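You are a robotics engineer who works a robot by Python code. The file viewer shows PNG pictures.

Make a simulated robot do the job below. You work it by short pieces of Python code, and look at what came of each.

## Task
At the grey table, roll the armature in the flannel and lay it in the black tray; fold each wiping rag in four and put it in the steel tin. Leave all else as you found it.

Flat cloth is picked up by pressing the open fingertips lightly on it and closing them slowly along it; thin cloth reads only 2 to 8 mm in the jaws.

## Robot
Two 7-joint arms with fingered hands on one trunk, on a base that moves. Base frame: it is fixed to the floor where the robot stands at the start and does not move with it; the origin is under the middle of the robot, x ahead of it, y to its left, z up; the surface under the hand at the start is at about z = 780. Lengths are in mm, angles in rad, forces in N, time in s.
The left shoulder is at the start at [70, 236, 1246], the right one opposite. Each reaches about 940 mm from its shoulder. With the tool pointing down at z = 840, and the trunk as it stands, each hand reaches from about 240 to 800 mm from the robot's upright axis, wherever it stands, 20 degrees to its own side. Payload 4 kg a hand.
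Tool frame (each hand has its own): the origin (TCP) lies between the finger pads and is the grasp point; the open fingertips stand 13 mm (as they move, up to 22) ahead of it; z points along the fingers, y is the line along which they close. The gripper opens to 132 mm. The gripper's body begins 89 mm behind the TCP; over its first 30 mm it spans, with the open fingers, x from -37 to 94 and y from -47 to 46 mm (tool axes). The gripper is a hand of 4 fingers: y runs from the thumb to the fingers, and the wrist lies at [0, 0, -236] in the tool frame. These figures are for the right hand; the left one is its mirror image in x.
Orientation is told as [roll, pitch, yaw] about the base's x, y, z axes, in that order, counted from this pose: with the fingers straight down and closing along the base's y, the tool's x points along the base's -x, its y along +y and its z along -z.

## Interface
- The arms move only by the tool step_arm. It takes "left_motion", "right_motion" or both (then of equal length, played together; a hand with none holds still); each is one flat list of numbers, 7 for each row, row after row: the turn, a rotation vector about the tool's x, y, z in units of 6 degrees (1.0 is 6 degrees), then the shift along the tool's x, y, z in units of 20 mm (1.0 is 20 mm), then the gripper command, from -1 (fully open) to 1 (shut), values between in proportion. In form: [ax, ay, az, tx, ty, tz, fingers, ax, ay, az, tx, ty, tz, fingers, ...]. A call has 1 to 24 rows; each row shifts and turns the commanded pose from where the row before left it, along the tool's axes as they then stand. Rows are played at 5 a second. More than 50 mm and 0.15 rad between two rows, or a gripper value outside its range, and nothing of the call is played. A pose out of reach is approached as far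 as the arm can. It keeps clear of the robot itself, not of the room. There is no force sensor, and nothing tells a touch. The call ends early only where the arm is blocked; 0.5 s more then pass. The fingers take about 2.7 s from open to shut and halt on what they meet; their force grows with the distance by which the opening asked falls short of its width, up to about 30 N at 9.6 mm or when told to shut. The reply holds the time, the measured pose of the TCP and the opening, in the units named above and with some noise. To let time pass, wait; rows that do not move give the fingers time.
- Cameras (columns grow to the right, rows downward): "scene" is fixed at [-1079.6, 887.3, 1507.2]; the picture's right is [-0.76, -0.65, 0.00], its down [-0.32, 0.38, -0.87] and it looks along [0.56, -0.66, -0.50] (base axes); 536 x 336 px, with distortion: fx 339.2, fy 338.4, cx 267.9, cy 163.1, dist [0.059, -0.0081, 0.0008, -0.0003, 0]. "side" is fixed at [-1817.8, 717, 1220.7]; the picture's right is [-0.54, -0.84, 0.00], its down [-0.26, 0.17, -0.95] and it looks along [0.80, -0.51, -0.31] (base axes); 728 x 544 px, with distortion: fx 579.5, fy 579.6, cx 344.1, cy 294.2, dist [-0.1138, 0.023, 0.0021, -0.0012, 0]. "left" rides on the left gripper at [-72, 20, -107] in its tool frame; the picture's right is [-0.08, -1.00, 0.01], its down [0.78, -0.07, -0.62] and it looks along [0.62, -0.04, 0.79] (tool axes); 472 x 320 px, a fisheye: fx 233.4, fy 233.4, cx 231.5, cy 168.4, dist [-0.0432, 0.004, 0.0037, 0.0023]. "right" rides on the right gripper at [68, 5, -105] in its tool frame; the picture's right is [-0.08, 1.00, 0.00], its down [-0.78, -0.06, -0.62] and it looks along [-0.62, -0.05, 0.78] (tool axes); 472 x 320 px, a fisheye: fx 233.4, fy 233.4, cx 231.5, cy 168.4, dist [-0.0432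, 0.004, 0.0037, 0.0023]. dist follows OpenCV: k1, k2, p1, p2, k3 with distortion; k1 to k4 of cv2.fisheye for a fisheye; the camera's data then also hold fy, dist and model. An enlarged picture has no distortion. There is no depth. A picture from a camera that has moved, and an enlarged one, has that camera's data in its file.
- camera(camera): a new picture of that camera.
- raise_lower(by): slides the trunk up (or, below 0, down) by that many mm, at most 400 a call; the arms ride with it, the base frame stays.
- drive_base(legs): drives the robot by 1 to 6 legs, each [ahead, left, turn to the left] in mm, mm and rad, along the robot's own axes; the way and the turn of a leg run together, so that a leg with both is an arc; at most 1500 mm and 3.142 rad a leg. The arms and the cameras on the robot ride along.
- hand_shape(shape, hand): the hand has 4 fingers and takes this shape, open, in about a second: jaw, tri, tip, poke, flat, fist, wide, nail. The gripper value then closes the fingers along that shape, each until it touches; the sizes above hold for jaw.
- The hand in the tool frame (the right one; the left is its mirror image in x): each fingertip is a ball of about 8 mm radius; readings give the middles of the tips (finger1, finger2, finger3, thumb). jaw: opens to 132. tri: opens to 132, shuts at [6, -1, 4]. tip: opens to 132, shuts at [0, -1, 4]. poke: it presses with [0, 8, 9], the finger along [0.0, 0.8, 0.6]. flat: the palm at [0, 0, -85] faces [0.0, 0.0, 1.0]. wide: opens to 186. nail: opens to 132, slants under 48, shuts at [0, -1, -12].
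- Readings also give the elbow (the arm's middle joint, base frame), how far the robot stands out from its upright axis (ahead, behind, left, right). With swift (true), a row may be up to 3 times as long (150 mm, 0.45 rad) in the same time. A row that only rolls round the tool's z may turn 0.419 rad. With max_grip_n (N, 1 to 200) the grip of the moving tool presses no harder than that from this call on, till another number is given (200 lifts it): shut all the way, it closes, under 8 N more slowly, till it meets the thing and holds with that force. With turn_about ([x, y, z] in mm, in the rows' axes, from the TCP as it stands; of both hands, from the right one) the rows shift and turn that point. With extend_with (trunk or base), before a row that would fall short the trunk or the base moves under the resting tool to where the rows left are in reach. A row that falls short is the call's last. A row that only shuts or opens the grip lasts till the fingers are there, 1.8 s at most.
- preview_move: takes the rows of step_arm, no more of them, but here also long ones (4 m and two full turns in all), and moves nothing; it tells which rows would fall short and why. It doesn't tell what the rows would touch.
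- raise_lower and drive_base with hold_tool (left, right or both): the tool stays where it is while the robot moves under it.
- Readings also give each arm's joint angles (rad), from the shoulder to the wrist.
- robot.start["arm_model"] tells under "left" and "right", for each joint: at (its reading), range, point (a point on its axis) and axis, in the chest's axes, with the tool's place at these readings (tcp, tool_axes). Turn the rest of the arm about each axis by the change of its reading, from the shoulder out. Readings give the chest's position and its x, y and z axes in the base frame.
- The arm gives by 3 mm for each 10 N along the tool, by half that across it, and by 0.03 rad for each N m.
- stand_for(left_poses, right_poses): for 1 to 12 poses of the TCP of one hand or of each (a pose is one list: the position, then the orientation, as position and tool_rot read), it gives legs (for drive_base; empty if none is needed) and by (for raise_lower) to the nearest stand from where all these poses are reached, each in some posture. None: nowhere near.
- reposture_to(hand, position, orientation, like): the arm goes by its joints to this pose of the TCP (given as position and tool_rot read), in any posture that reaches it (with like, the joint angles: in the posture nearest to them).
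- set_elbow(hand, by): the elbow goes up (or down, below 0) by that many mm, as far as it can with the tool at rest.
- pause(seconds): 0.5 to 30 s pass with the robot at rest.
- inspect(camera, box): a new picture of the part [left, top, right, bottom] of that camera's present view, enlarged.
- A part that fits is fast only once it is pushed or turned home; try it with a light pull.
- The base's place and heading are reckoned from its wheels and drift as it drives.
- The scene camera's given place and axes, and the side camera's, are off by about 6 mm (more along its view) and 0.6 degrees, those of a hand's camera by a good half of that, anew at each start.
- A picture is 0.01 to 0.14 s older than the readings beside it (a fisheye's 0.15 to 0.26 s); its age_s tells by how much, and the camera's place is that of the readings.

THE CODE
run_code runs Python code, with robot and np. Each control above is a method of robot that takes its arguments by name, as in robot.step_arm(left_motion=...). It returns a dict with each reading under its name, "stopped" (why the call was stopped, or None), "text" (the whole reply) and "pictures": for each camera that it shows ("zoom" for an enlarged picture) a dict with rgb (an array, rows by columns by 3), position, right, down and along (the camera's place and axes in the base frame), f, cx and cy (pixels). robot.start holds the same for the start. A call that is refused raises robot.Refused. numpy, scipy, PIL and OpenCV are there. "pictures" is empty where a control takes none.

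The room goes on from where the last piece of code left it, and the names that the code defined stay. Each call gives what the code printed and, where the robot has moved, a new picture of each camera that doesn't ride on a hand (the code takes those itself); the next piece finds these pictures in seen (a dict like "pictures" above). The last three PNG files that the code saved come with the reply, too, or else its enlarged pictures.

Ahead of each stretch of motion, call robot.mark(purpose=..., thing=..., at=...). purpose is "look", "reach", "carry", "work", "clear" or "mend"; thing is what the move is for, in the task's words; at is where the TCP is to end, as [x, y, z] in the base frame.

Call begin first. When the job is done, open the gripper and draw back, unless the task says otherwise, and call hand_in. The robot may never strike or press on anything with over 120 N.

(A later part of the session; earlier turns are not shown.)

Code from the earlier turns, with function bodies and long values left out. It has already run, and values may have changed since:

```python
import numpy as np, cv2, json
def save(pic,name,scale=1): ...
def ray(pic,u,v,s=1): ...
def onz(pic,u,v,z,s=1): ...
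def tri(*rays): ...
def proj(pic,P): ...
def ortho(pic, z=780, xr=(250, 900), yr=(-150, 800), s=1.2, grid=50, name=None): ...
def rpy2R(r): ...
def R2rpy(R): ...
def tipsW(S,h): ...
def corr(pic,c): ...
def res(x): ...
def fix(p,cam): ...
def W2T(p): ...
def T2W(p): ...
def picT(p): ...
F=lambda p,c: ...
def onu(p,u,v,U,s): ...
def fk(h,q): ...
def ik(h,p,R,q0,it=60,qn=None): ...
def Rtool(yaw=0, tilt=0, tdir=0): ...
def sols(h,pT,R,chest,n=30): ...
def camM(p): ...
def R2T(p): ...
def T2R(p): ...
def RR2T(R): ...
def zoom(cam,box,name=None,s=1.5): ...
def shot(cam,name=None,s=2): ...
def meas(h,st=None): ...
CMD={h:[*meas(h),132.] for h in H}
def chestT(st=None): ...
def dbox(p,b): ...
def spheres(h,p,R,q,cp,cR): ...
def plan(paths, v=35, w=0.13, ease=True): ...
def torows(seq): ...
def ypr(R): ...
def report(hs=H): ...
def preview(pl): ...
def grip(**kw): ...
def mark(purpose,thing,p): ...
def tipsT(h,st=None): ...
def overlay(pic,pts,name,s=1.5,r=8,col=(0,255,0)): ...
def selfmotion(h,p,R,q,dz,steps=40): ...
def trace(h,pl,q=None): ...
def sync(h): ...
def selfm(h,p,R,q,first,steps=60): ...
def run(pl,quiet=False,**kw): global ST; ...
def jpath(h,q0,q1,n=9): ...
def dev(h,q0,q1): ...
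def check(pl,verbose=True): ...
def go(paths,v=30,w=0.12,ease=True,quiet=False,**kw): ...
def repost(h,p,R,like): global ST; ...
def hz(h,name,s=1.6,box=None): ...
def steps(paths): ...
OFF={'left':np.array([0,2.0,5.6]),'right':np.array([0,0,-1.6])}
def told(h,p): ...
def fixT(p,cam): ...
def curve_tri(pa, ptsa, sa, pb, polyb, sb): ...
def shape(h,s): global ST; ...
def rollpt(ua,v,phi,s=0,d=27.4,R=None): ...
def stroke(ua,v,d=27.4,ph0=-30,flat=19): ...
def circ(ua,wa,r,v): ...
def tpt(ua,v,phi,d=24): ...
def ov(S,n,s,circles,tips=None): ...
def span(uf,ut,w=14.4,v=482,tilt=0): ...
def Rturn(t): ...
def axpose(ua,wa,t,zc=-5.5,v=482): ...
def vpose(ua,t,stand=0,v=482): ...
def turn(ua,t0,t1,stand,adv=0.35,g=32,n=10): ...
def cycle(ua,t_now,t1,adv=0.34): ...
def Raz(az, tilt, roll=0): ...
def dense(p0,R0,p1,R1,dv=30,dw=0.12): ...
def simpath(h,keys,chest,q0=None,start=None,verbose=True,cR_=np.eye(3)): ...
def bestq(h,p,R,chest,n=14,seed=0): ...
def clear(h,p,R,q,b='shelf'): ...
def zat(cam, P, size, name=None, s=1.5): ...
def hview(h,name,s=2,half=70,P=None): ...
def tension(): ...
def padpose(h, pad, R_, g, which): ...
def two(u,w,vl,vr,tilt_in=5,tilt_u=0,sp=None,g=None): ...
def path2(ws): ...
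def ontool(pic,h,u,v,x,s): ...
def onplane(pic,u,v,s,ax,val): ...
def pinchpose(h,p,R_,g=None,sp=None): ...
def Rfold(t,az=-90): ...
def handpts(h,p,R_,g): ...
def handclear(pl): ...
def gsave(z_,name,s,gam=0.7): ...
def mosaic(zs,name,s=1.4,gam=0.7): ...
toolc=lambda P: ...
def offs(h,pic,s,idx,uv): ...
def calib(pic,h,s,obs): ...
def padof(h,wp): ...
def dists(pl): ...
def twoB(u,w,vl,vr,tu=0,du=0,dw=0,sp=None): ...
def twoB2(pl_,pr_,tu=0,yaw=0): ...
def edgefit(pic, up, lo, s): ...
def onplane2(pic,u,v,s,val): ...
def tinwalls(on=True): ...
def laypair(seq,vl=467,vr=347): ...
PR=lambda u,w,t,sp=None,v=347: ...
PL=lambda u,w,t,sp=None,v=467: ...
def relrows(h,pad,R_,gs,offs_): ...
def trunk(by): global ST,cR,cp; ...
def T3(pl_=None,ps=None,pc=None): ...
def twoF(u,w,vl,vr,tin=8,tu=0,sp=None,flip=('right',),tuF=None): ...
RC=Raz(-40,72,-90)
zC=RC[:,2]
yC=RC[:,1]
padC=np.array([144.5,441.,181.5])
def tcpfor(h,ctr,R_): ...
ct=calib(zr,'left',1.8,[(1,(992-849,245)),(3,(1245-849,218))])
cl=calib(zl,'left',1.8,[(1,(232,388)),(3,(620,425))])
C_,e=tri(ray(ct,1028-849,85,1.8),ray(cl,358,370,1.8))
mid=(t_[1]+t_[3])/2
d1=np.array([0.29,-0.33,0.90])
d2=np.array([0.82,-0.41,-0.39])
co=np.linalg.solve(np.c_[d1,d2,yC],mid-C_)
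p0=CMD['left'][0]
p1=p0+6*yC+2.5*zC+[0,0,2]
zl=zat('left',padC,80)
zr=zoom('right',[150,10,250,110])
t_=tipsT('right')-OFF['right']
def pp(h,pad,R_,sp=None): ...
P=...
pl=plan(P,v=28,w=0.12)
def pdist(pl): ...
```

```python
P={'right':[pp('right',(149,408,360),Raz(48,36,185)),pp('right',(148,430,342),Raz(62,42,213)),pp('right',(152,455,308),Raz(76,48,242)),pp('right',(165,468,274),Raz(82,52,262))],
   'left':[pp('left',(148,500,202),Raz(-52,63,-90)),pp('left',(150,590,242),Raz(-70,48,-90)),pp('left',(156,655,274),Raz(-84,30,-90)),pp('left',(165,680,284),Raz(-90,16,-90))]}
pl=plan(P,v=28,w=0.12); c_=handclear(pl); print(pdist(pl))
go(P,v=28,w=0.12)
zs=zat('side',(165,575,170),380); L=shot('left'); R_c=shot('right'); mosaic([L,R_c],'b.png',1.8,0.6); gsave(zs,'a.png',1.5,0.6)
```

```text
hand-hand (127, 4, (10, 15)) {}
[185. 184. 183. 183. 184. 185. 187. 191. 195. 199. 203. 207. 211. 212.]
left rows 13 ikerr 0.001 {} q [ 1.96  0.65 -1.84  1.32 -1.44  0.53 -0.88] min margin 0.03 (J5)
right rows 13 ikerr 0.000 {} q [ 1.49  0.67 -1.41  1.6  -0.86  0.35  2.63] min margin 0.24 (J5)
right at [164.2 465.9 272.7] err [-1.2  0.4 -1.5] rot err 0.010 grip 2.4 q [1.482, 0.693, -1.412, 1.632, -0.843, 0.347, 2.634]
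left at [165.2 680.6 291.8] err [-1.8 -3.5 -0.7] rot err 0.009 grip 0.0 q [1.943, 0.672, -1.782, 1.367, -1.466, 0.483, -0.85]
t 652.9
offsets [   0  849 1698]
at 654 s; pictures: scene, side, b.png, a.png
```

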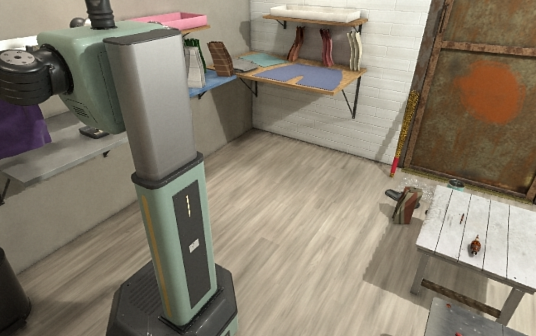

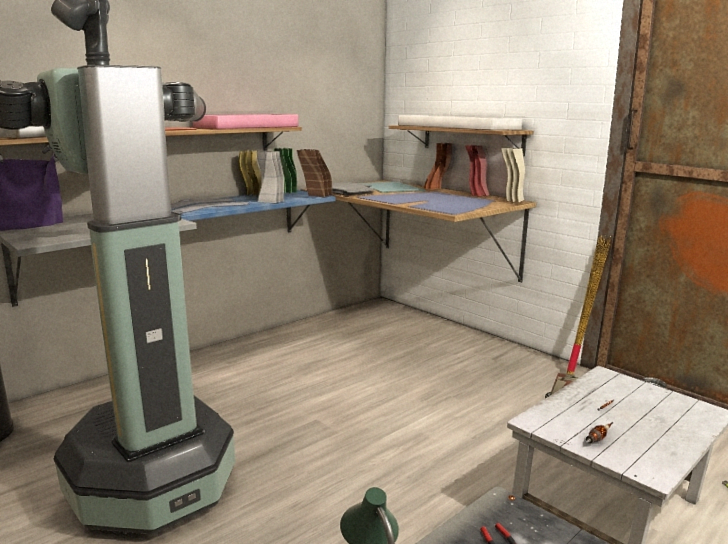

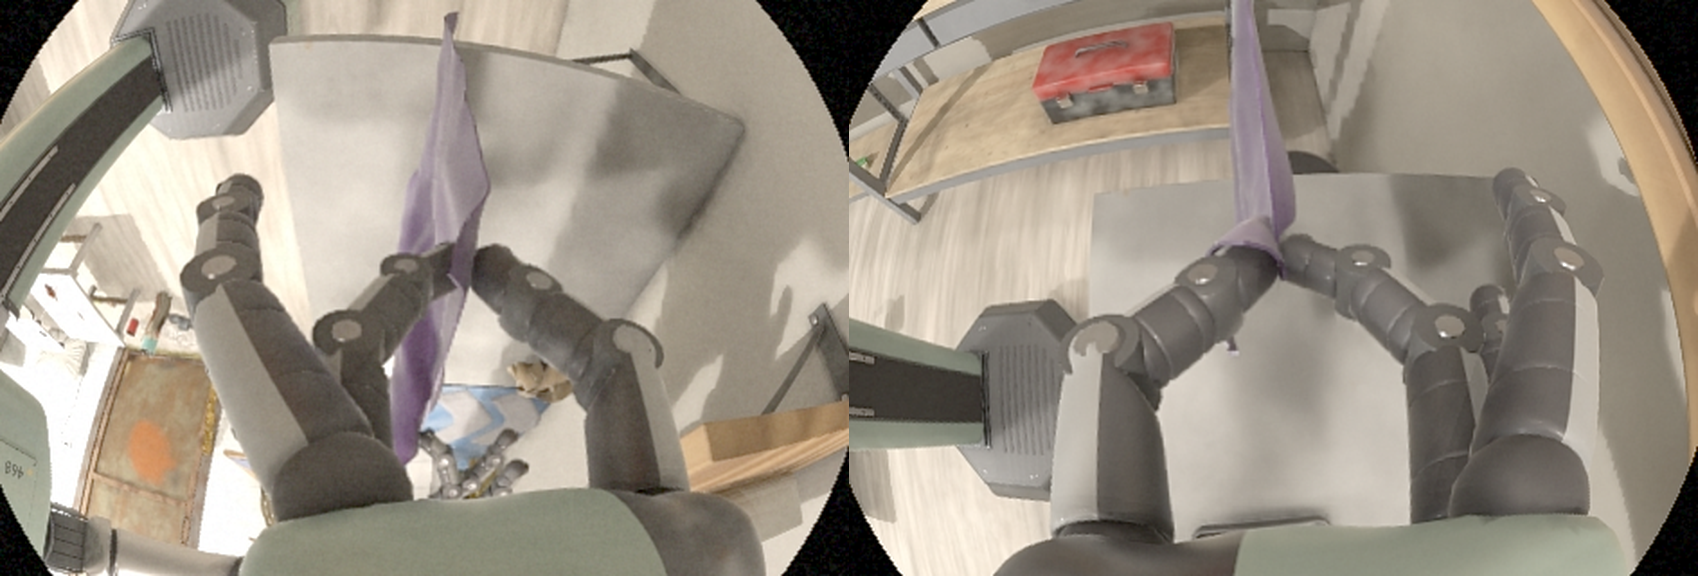

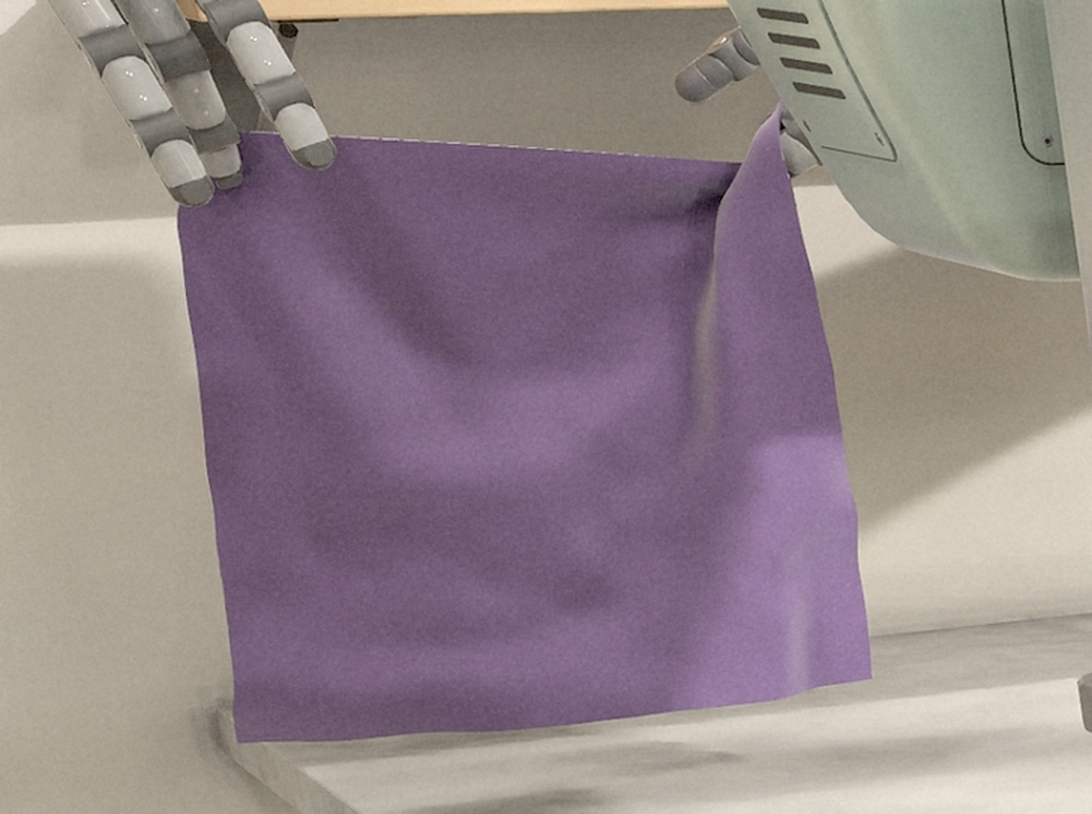

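```python
zr=zoom('right',[185,100,285,200]); zs=zat('side',(165,468,280),90); zl=zat('left',(165,468,275),100); mosaic([zr,zs],'a.png',1.6,0.55); gsave(zl,'b.png',1.8,0.55)
print((tipsT('right')-OFF['right']).round(1)); print((tipsT('left')-OFF['left']).round(1))
z0=zat('side',(165,575,170),380)
for px in [(238,742),(870,678),(780,103),(742,163),(245,132),(180,210)]: print(px,onplane(z0,px[0],px[1],1.5,0,163))
```

```text
offsets [   0  755 1919]
[[240.3 479.3 297.7]
 [171.2 468.  272.7]
 [243.  450.7 262. ]
 [155.1 469.3 271.2]]
[[ 87.6 700.9 276.9]
 [158.4 676.1 279.6]
 [ 88.3 655.2 287.7]
 [172.5 676.8 282.2]]
(238, 742) [163.  712.9  45.6]
(870, 678) [163.  464.4  42.2]
(780, 103) [163.  464.9 295.9]
(742, 163) [163.  483.9 271.3]
(245, 132) [163.  668.4 293.1]
(180, 210) [163.  696.5 263.5]
at 654 s; pictures: a.png, b.png
```

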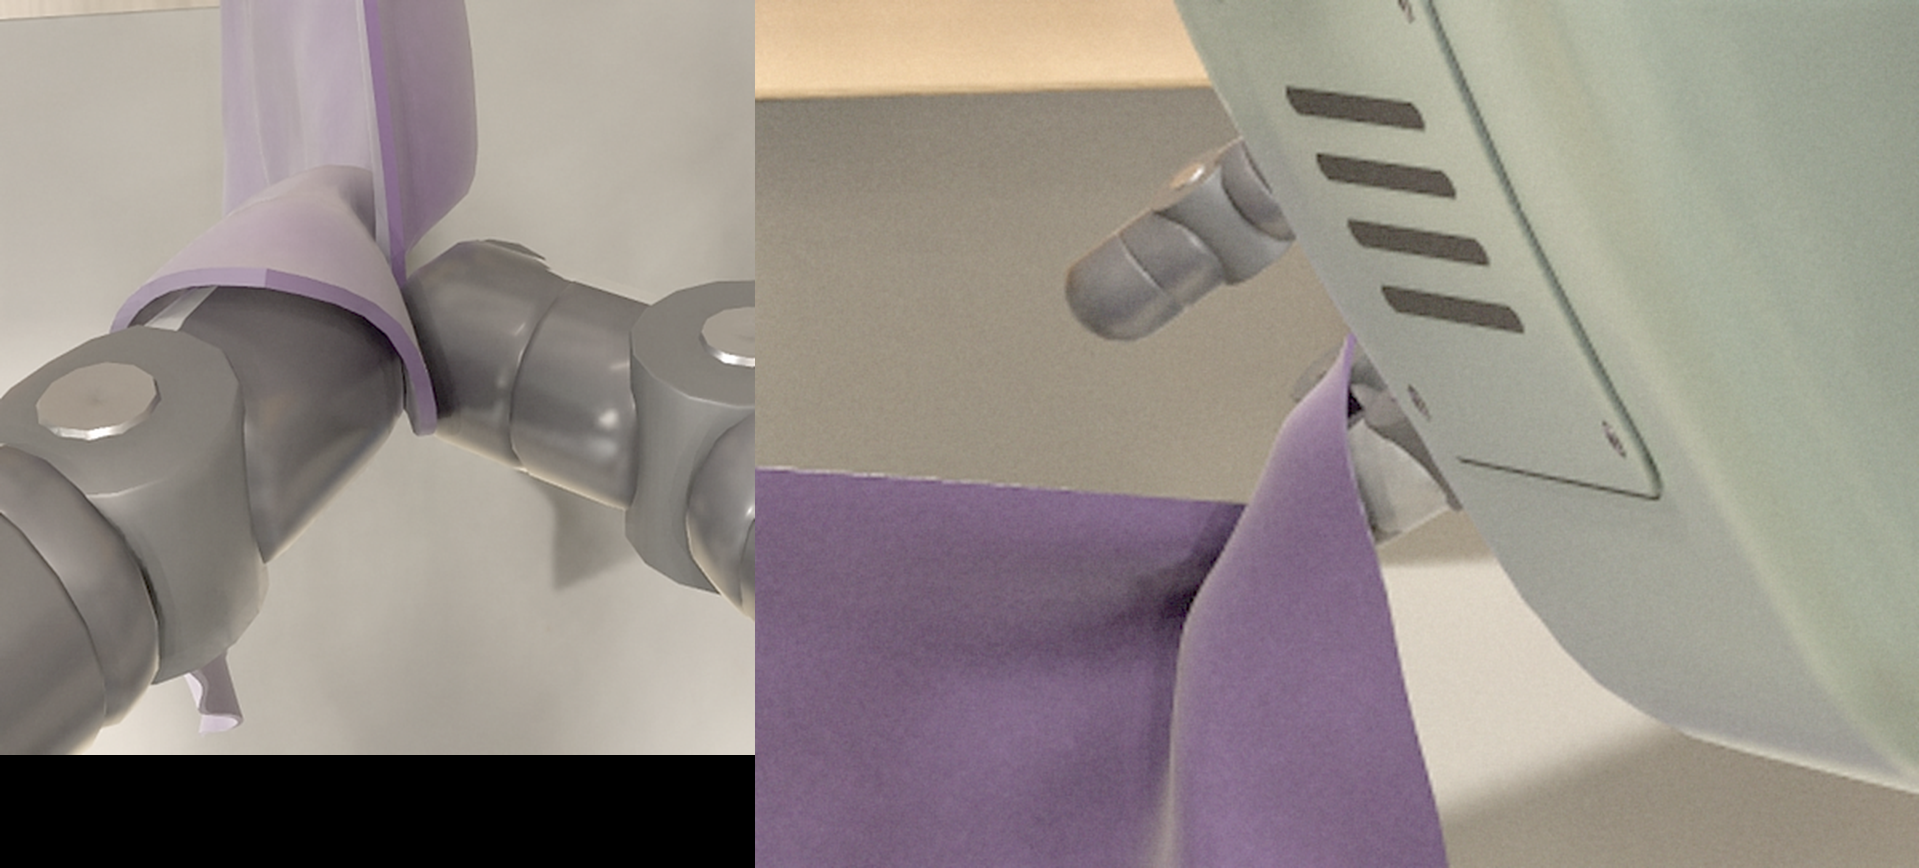

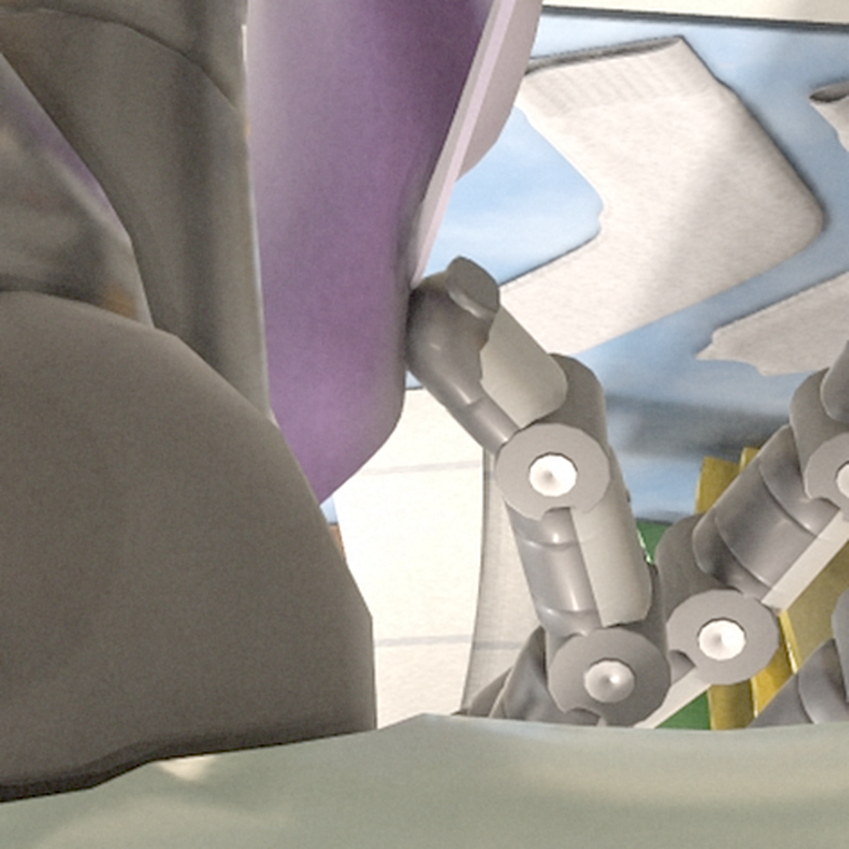

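```python
mark('mend','purple rag: untwist its right corner',(172,478,286))
P={'right':[pp('right',(165,480,277),Raz(84,46,225)),pp('right',(167,483,281),Raz(86,38,180)),pp('right',(172,481,285),Raz(88,28,135)),pp('right',(178,478,286),Raz(90,17,90))],
   'left':[pp('left',(166,681,284),Raz(-90,16,-90)),pp('left',(168,681,284),Raz(-90,16,-90)),pp('left',(173,681,284),Raz(-90,16,-90)),pp('left',(178,681,284),Raz(-90,16,-90))]}
pl=plan(P,v=20,w=0.14); c_=handclear(pl); print(pdist(pl))
go(P,v=20,w=0.14)
zs=zat('side',(175,575,170),380); L=shot('left'); R_c=shot('right'); mosaic([L,R_c],'b.png',1.8,0.6); gsave(zs,'a.png',1.5,0.6)
print((tipsT('right')-OFF['right']).round(1)); print((tipsT('left')-OFF['left']).round(1))
```

```text
hand-hand (104, 18, (10, 5)) {('right', 'shelf'): (np.float64(23.6), 5, 6)}
[212. 211. 208. 205. 203. 202. 201. 200. 199. 199. 198. 198. 198. 198. 199. 199. 199. 200. 200. 201. 201. 202. 202. 203. 203.]
left rows 24 ikerr 0.001 {} q [ 1.96  0.62 -1.85  1.25 -1.45  0.54 -0.92] min margin 0.02 (J5)
right rows 24 ikerr 0.001 {'tin': (49, 'palm', 23)} q [ 2.16  0.1  -2.28  1.31 -0.71  0.81 -0.13] min margin 0.29 (J3)
right at [177.9 474.9 285.9] err [-0.9 -2.5 -1.6] rot err 0.004 grip 2.1 q [2.162, 0.122, -2.258, 1.332, -0.731, 0.789, -0.141]
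left at [177.2 683.7 291.1] err [-2.8 -1.4 -1.4] rot err 0.006 grip 0.0 q [2.07, 0.614, -2.044, 1.351, -1.29, 0.634, -0.808]
t 659.2
offsets [   0  849 1698]
[[100.5 454.3 277.1]
 [170.5 476.8 284. ]
 [100.1 498.  290.8]
 [185.2 476.1 285.7]]
[[ 99.4 703.6 276.3]
 [170.4 679.1 278.9]
 [100.4 657.9 287.1]
 [184.5 680.  281.5]]
at 660 s; pictures: scene, side, b.png, a.png
```

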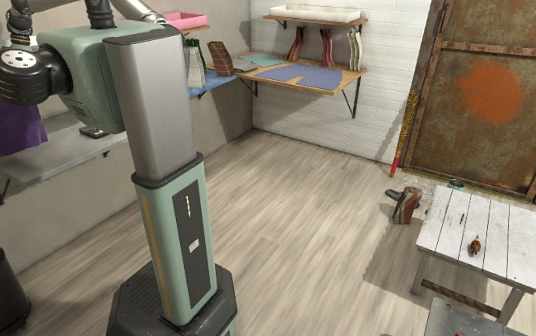

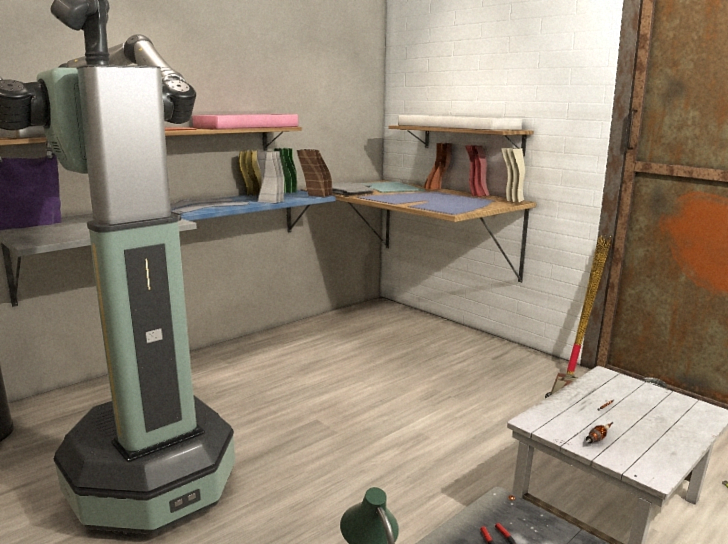

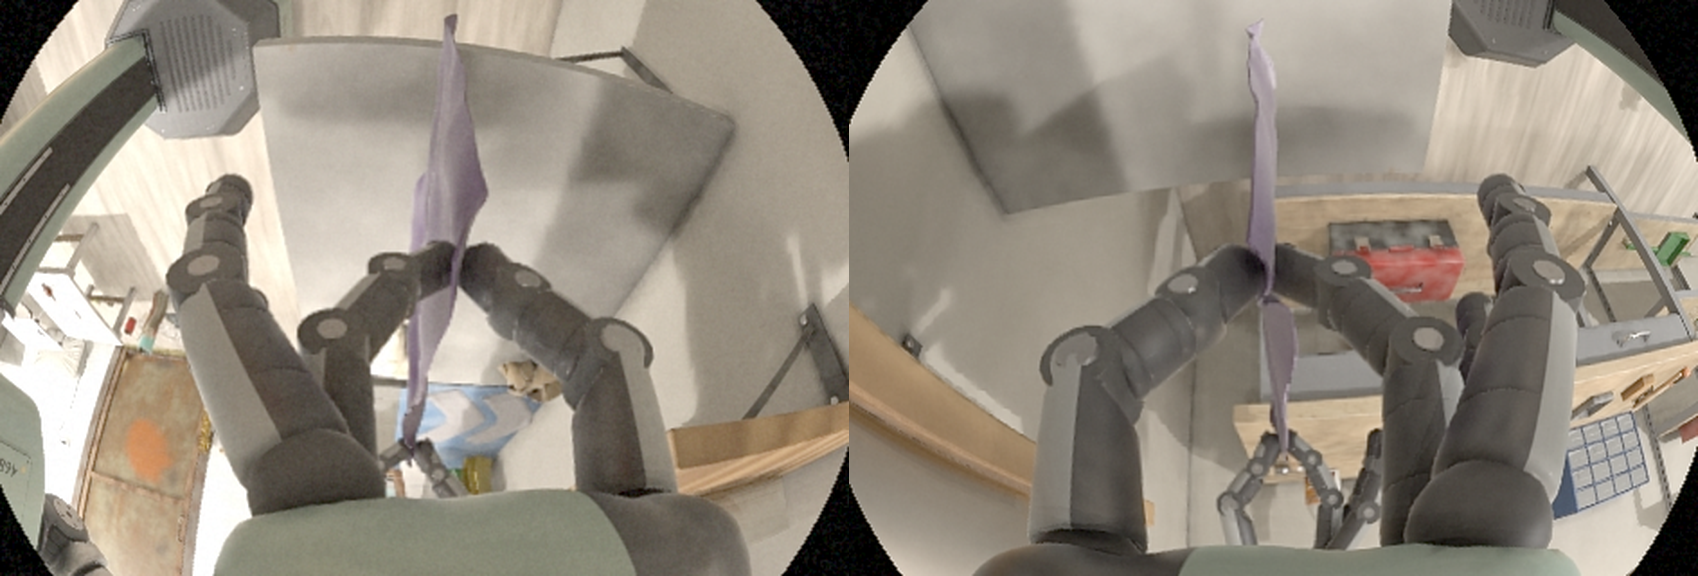

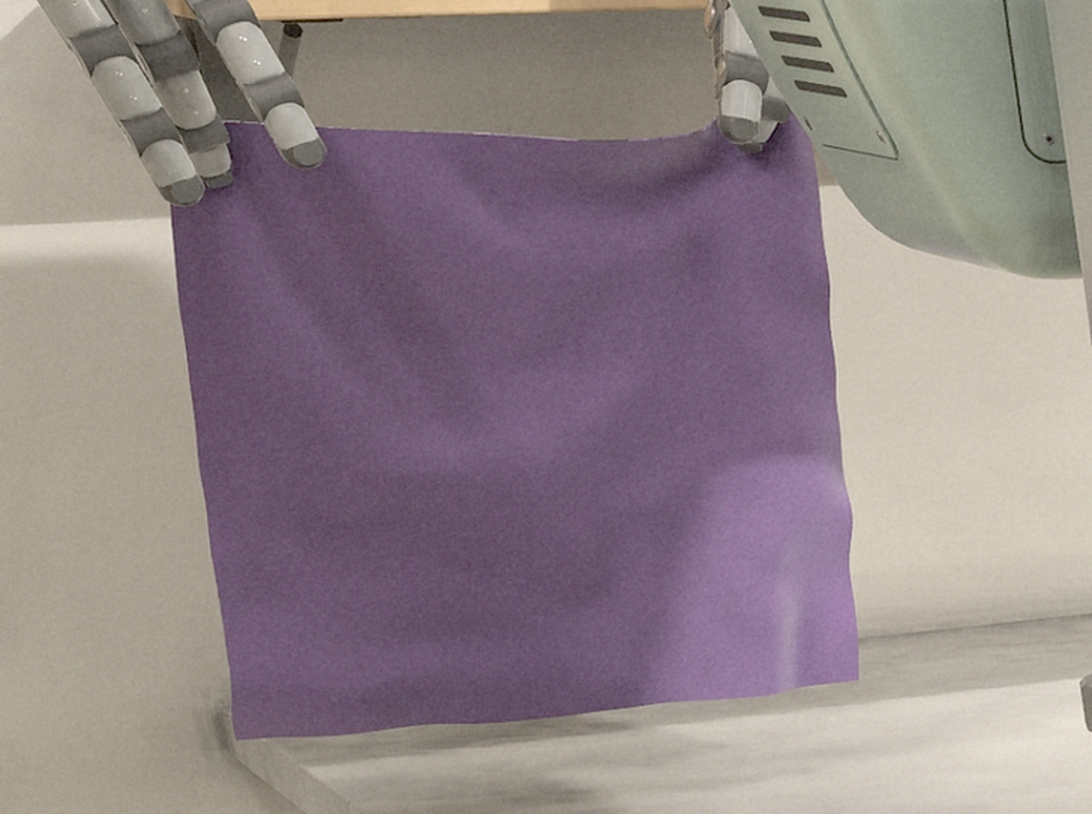

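```python
print('BL',tri(ray(zs,232,740,1.5),ray(L,451,14,1.8))); print('BR',tri(ray(zs,858,680,1.5),ray(R_c,1258-849,20,1.8)))
print('table left edge by left cam',[onz(L,x,y,0,1.8).round().tolist() for x,y in [(256,48),(450,45),(600,75)]])
def lay(seq,vl,vr,dwr=0,dur=0,tin=10):
    P={'left':[],'right':[]}
    for s_ in seq:
        u,w,tu=s_[:3]; sp=s_[3] if len(s_)>3 else None
        a=two(u,w,vl,vr,tin,tu,sp); b=two(u+dur,w+dwr,vl,vr,tin,tu,sp)
        P['left'].append(a['left']); P['right'].append(b['right'])
    return P
seq=[(168,258,6),(105,203,6),(25,137,4),(-42,121,2),(-78,118,0)]
P=lay(seq,679,474,dwr=-1,tin=12); pl=plan(P,v=20,w=0.1); handclear(pl); print(check(pl))
```

```text
BL (array([179.51, 710.16,  44.88]), [4.2, 4.2])
BR (array([171.88, 468.81,  40.39]), [0.5, 0.5])
table left edge by left cam [[8.0, 661.0, 0.0], [185.0, 665.0, 0.0], [329.0, 663.0, 0.0]]
hand-hand (140, 1, (10, 5)) {}
left rows 18 ikerr 0.001 {} q [ 1.9   1.1  -2.1   2.36 -1.11  0.02 -0.36] min margin 0.15 (J4)
right rows 18 ikerr 0.000 {'tin': (49, 'palm', 0)} q [ 2.02  0.18 -2.2   2.18 -0.69  0.02  0.33] min margin 0.30 (J3)
True
at 660 s; pictures: none, as the robot has not moved
```

```python
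mark('work','purple rag: lay its lower half on the table',(-82,573,120))
seq=[(168,256,6),(105,203,6),(25,137,4),(-42,121,2),(-80,118,0)]
P=lay(seq,675,469,dwr=5,tin=12); pl=plan(P,v=20,w=0.1); handclear(pl)
go(P,v=20,w=0.1)
zs=zat('side',(20,575,50),330); zc=zat('scene',(20,575,50),330); L=shot('left'); R_c=shot('right'); mosaic([L,R_c],'b.png',1.8,0.6); mosaic([zs,zc],'a.png',1.4,0.6)
```

```text
hand-hand (141, 1, (10, 5)) {}
left rows 18 ikerr 0.001 {} q [ 1.9   1.09 -2.09  2.37 -1.11  0.01 -0.34] min margin 0.15 (J4)
right rows 18 ikerr 0.000 {'tin': (49, 'palm', 0)} q [ 2.04  0.19 -2.2   2.2  -0.69  0.03  0.33] min margin 0.30 (J3)
left at [-80.6 678.5 124.6] err [-2.6 -0.3 -2. ] rot err 0.006 grip 0.0 q [1.909, 1.084, -2.115, 2.388, -1.094, -0.005, -0.33]
right at [-80.  467.  122.4] err [-0.8 -1.8 -2.2] rot err 0.006 grip 2.1 q [2.011, 0.216, -2.173, 2.213, -0.731, 0.0, 0.326]
t 663.7
offsets [   0  849 1698]
offsets [   0 1019 1769]
at 664 s; pictures: scene, side, b.png, a.png
```

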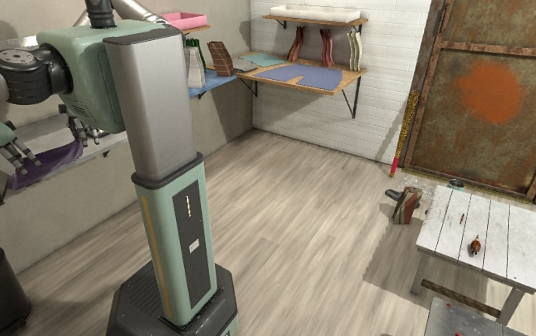

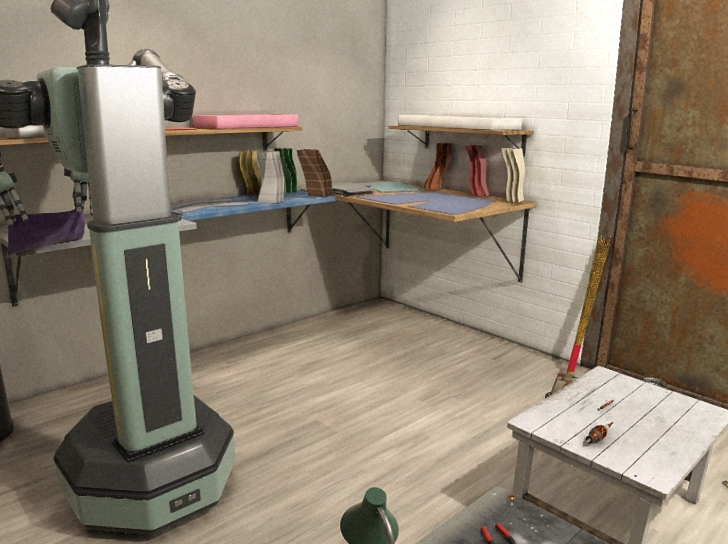

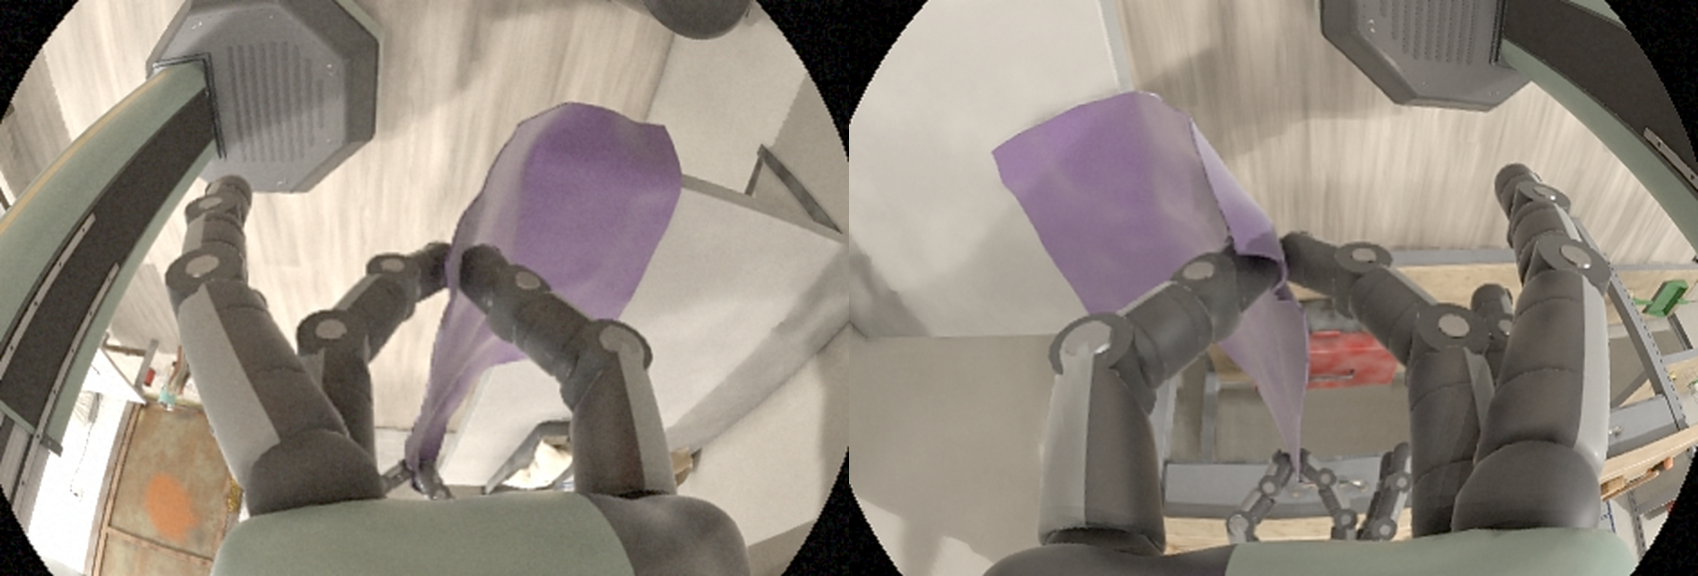

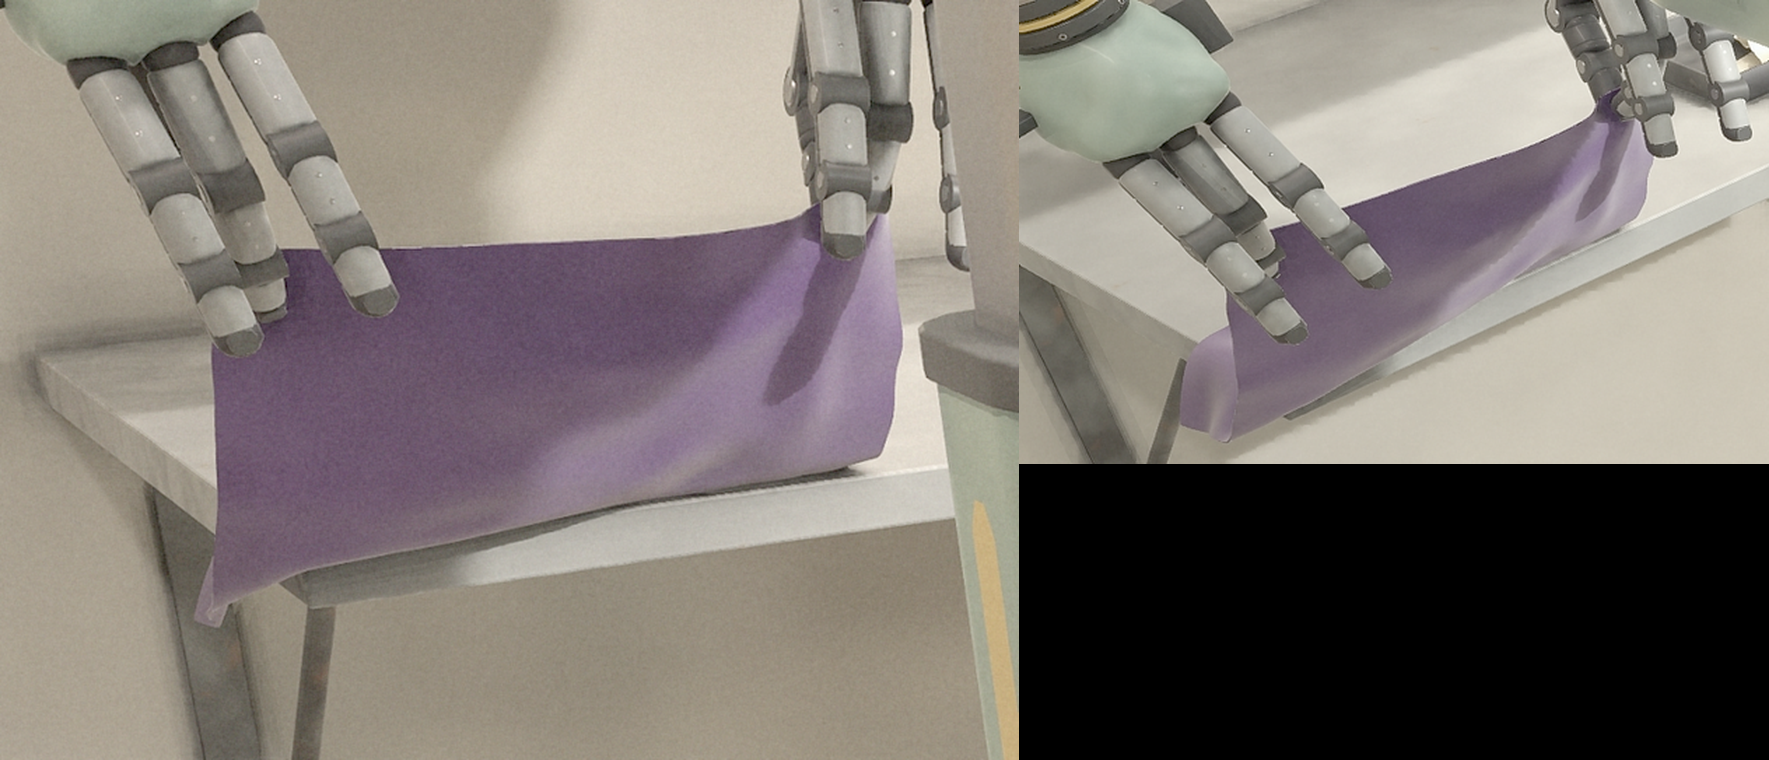

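```python
for nm,px,w_ in [('far-left corner',(665,126),-35),('far hem at table edge',(681,180),2),('far hem mid',(660,255),2),('far hem',(628,315),2),('left edge',(572,102),-25)]: print('L',nm,onz(L,*px,w_,1.8).round())
print('L table edge',[onz(L,x,y,0,1.8).round().tolist() for x,y in [(690,178),(760,200),(840,235),(480,375),(445,440)]])
for nm,px in [('far-right corner',(993,153)),('far hem',(1003,185)),('far hem',(1045,250)),('far hem',(1088,312)),('right edge',(1080,105)),('right edge',(1130,93))]: print('R',nm,onz(R_c,px[0]-849,px[1],2,1.8).round())
print('R table front',[onz(R_c,x-849,y,0,1.8).round().tolist() for x,y in [(1102,10),(1118,85)]])
print('corner BL',tri(ray(L,665,126,1.8),ray(zc,1183-1019,427,1.4)))
```

```text
L far-left corner [ 70. 687. -35.]
L far hem at table edge [ 72. 667.   2.]
L far hem mid [ 88. 601.   2.]
L far hem [ 92. 531.   2.]
L left edge [ -7. 690. -25.]
L table edge [[81.0, 669.0, 0.0], [158.0, 669.0, 0.0], [306.0, 666.0, 0.0], [-19.0, 426.0, 0.0], [-30.0, 256.0, 0.0]]
R far-right corner [ 91. 465.   2.]
R far hem [ 96. 491.   2.]
R far hem [ 89. 553.   2.]
R far hem [ 82. 627.   2.]
R right edge [ 20. 451.   2.]
R right edge [-11. 450.   2.]
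R table front [[-6.0, 400.0, 0.0], [-4.0, 445.0, 0.0]]
corner BL (array([ 71.55, 690.72, -37.54]), [4.1, 4.1])
at 664 s; pictures: none, as the robot has not moved
```

```python
mark('mend','purple rag: lay its lower half again, square',(-68,560,120))
def lay2(seq,vl,vr,tin=12):
    P={'left':[],'right':[]}
    for s_ in seq:
        u,w,tu,dul,dwr=s_[:5]; dv=s_[5] if len(s_)>5 else 0; sp=s_[6] if len(s_)>6 else None
        P['left'].append(two(u+dul,w,vl+dv,vr+dv,tin,tu,sp)['left']); P['right'].append(two(u,w+dwr,vl+dv,vr+dv,tin,tu,sp)['right'])
    return P
seq=[(10,190,3,0,5,8,32),(100,256,6,0,6,2,32),(165,266,6,2,7,0,20),(158,240,6,3,7,0,16),(105,203,6,6,6),(25,137,4,10,4),(-42,121,2,13,3),(-76,118,0,15,3)]
P=lay2(seq,663,457); pl=plan(P,v=20,w=0.1); handclear(pl); print(pdist(pl).max())
go(P,v=20,w=0.1)
zs=zat('side',(20,575,50),330); zc=zat('scene',(20,575,50),330); L=shot('left'); R_c=shot('right'); mosaic([L,R_c],'b.png',1.8,0.6); mosaic([zs,zc],'a.png',1.4,0.6)
```

```text
hand-hand (141, 7, (10, 5)) {}
207.0
left rows 28 ikerr 0.001 {} q [ 1.89  1.02 -2.09  2.3  -1.08  0.03 -0.33] min margin 0.15 (J4)
right rows 28 ikerr 0.001 {} q [ 2.01  0.25 -2.19  2.2  -0.73  0.01  0.28] min margin 0.31 (J4)
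left at [-61.5 665.8 124.3] err [-2.5 -1.  -2.3] rot err 0.002 grip 0.0 q [1.895, 1.018, -2.087, 2.328, -1.084, 0.021, -0.309]
right at [-76.4 454.4 120.8] err [-1.2 -2.4 -1.8] rot err 0.003 grip 2.1 q [2.016, 0.258, -2.189, 2.227, -0.728, 0.0, 0.29]
t 670.9
offsets [   0  849 1698]
offsets [   0 1019 1769]
at 671 s; pictures: scene, side, b.png, a.png
```

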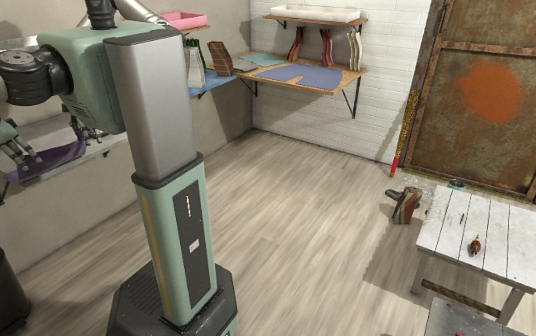

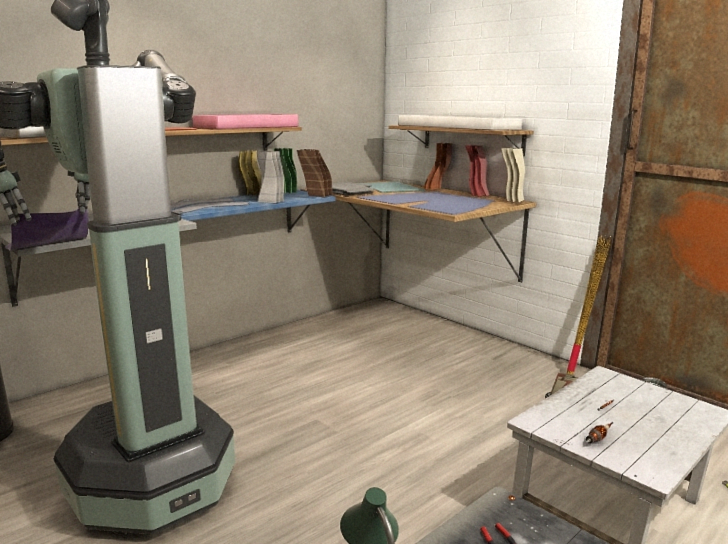

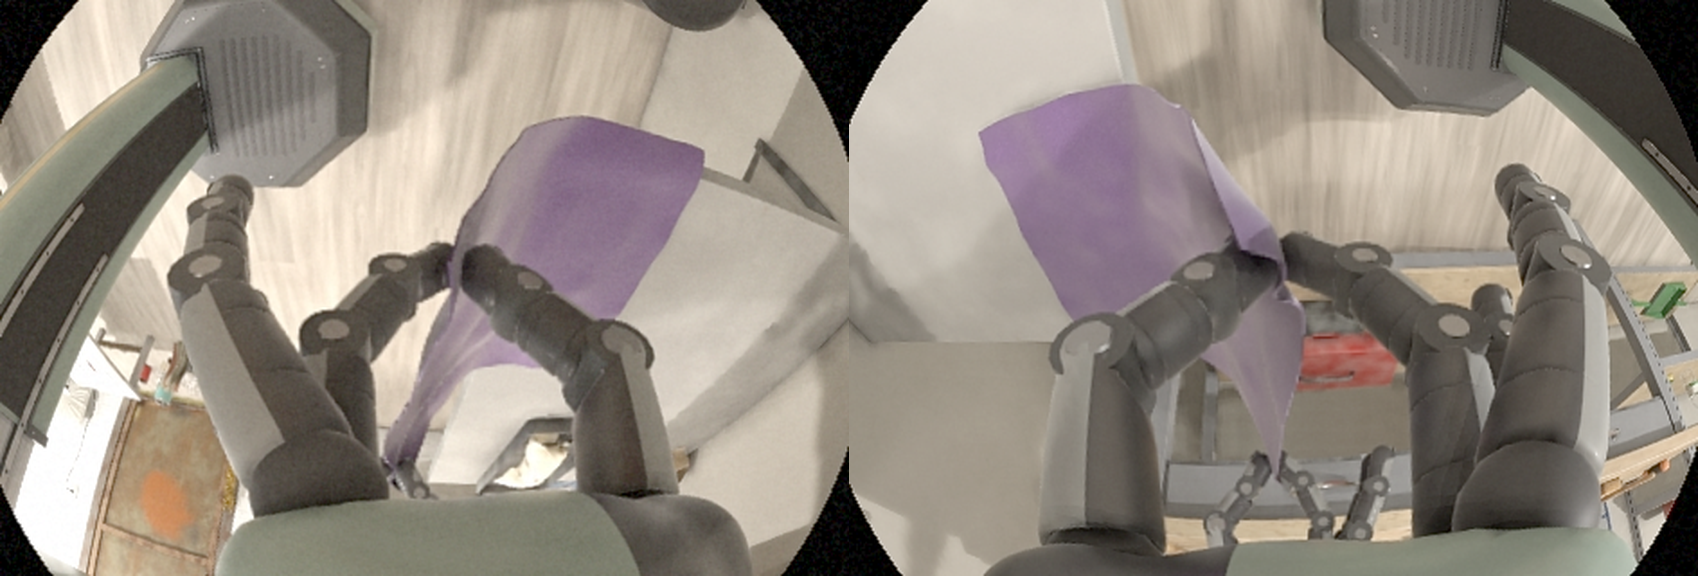

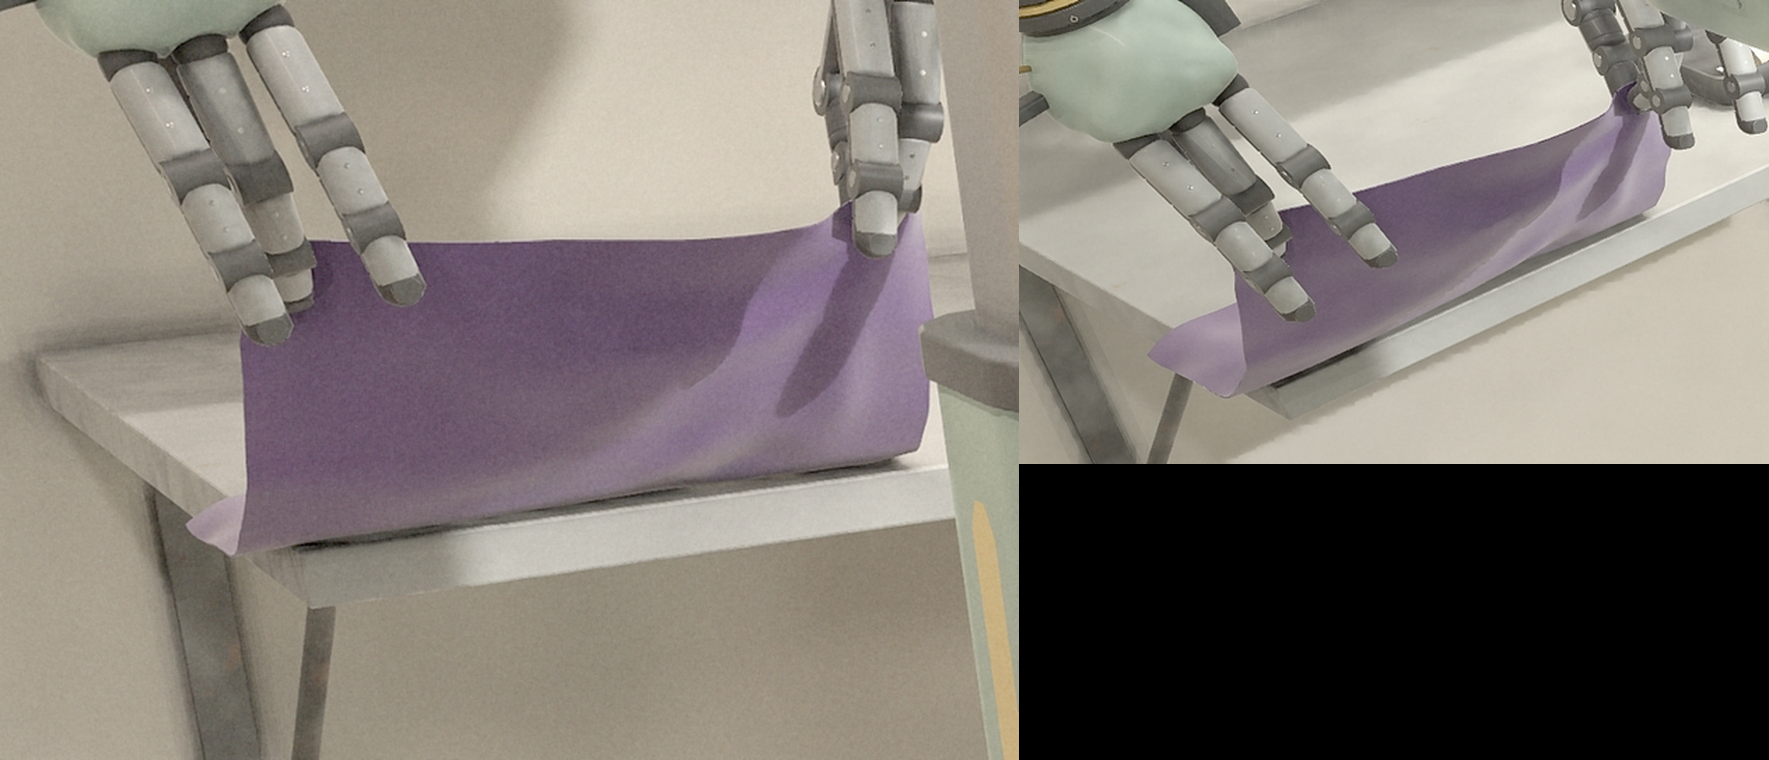

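```python
for nm,px,w_ in [('far-left corner',(704,149),-12),('far hem at table edge',(700,178),2),('far hem mid',(665,250),2),('far hem',(618,317),2),('left edge',(580,116),-8)]: print('L',nm,onz(L,*px,w_,1.8).round())
for nm,px in [('far-right corner',(979,133)),('far hem',(988,165)),('far hem',(1025,235)),('far hem',(1070,317)),('right edge',(1070,97)),('right edge',(1125,84))]: print('R',nm,onz(R_c,px[0]-849,px[1],2,1.8).round())
print('corner BL',tri(ray(L,704,149,1.8),ray(zc,1148-1019,354,1.4)),tri(ray(L,704,149,1.8),ray(zs,186,523,1.4)))
zl=hview('left',None,half=45); zr=hview('right',None,half=45); za=zat('side',(-61,663,120),70); zb=zat('scene',(-76,457,125),70); mosaic([zl,zr],'a.png',1.5,0.55); mosaic([za,zb],'b.png',1.3,0.55)
```

```text
L far-left corner [108. 676. -12.]
L far hem at table edge [104. 660.   2.]
L far hem mid [107. 595.   2.]
L far hem [101. 517.   2.]
L left edge [ 10. 676.  -8.]
R far-right corner [ 98. 437.   2.]
R far hem [103. 461.   2.]
R far hem [102. 524.   2.]
R far hem [106. 620.   2.]
R right edge [ 28. 433.   2.]
R right edge [ -6. 433.   2.]
corner BL (array([ 97.04, 684.68,   0.74]), [3.6, 3.6]) (array([ 99.31, 683.38,  -2.37]), [3.4, 3.4])
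offsets [   0  708 1416]
offsets [   0  946 1642]
at 671 s; pictures: a.png, b.png
```

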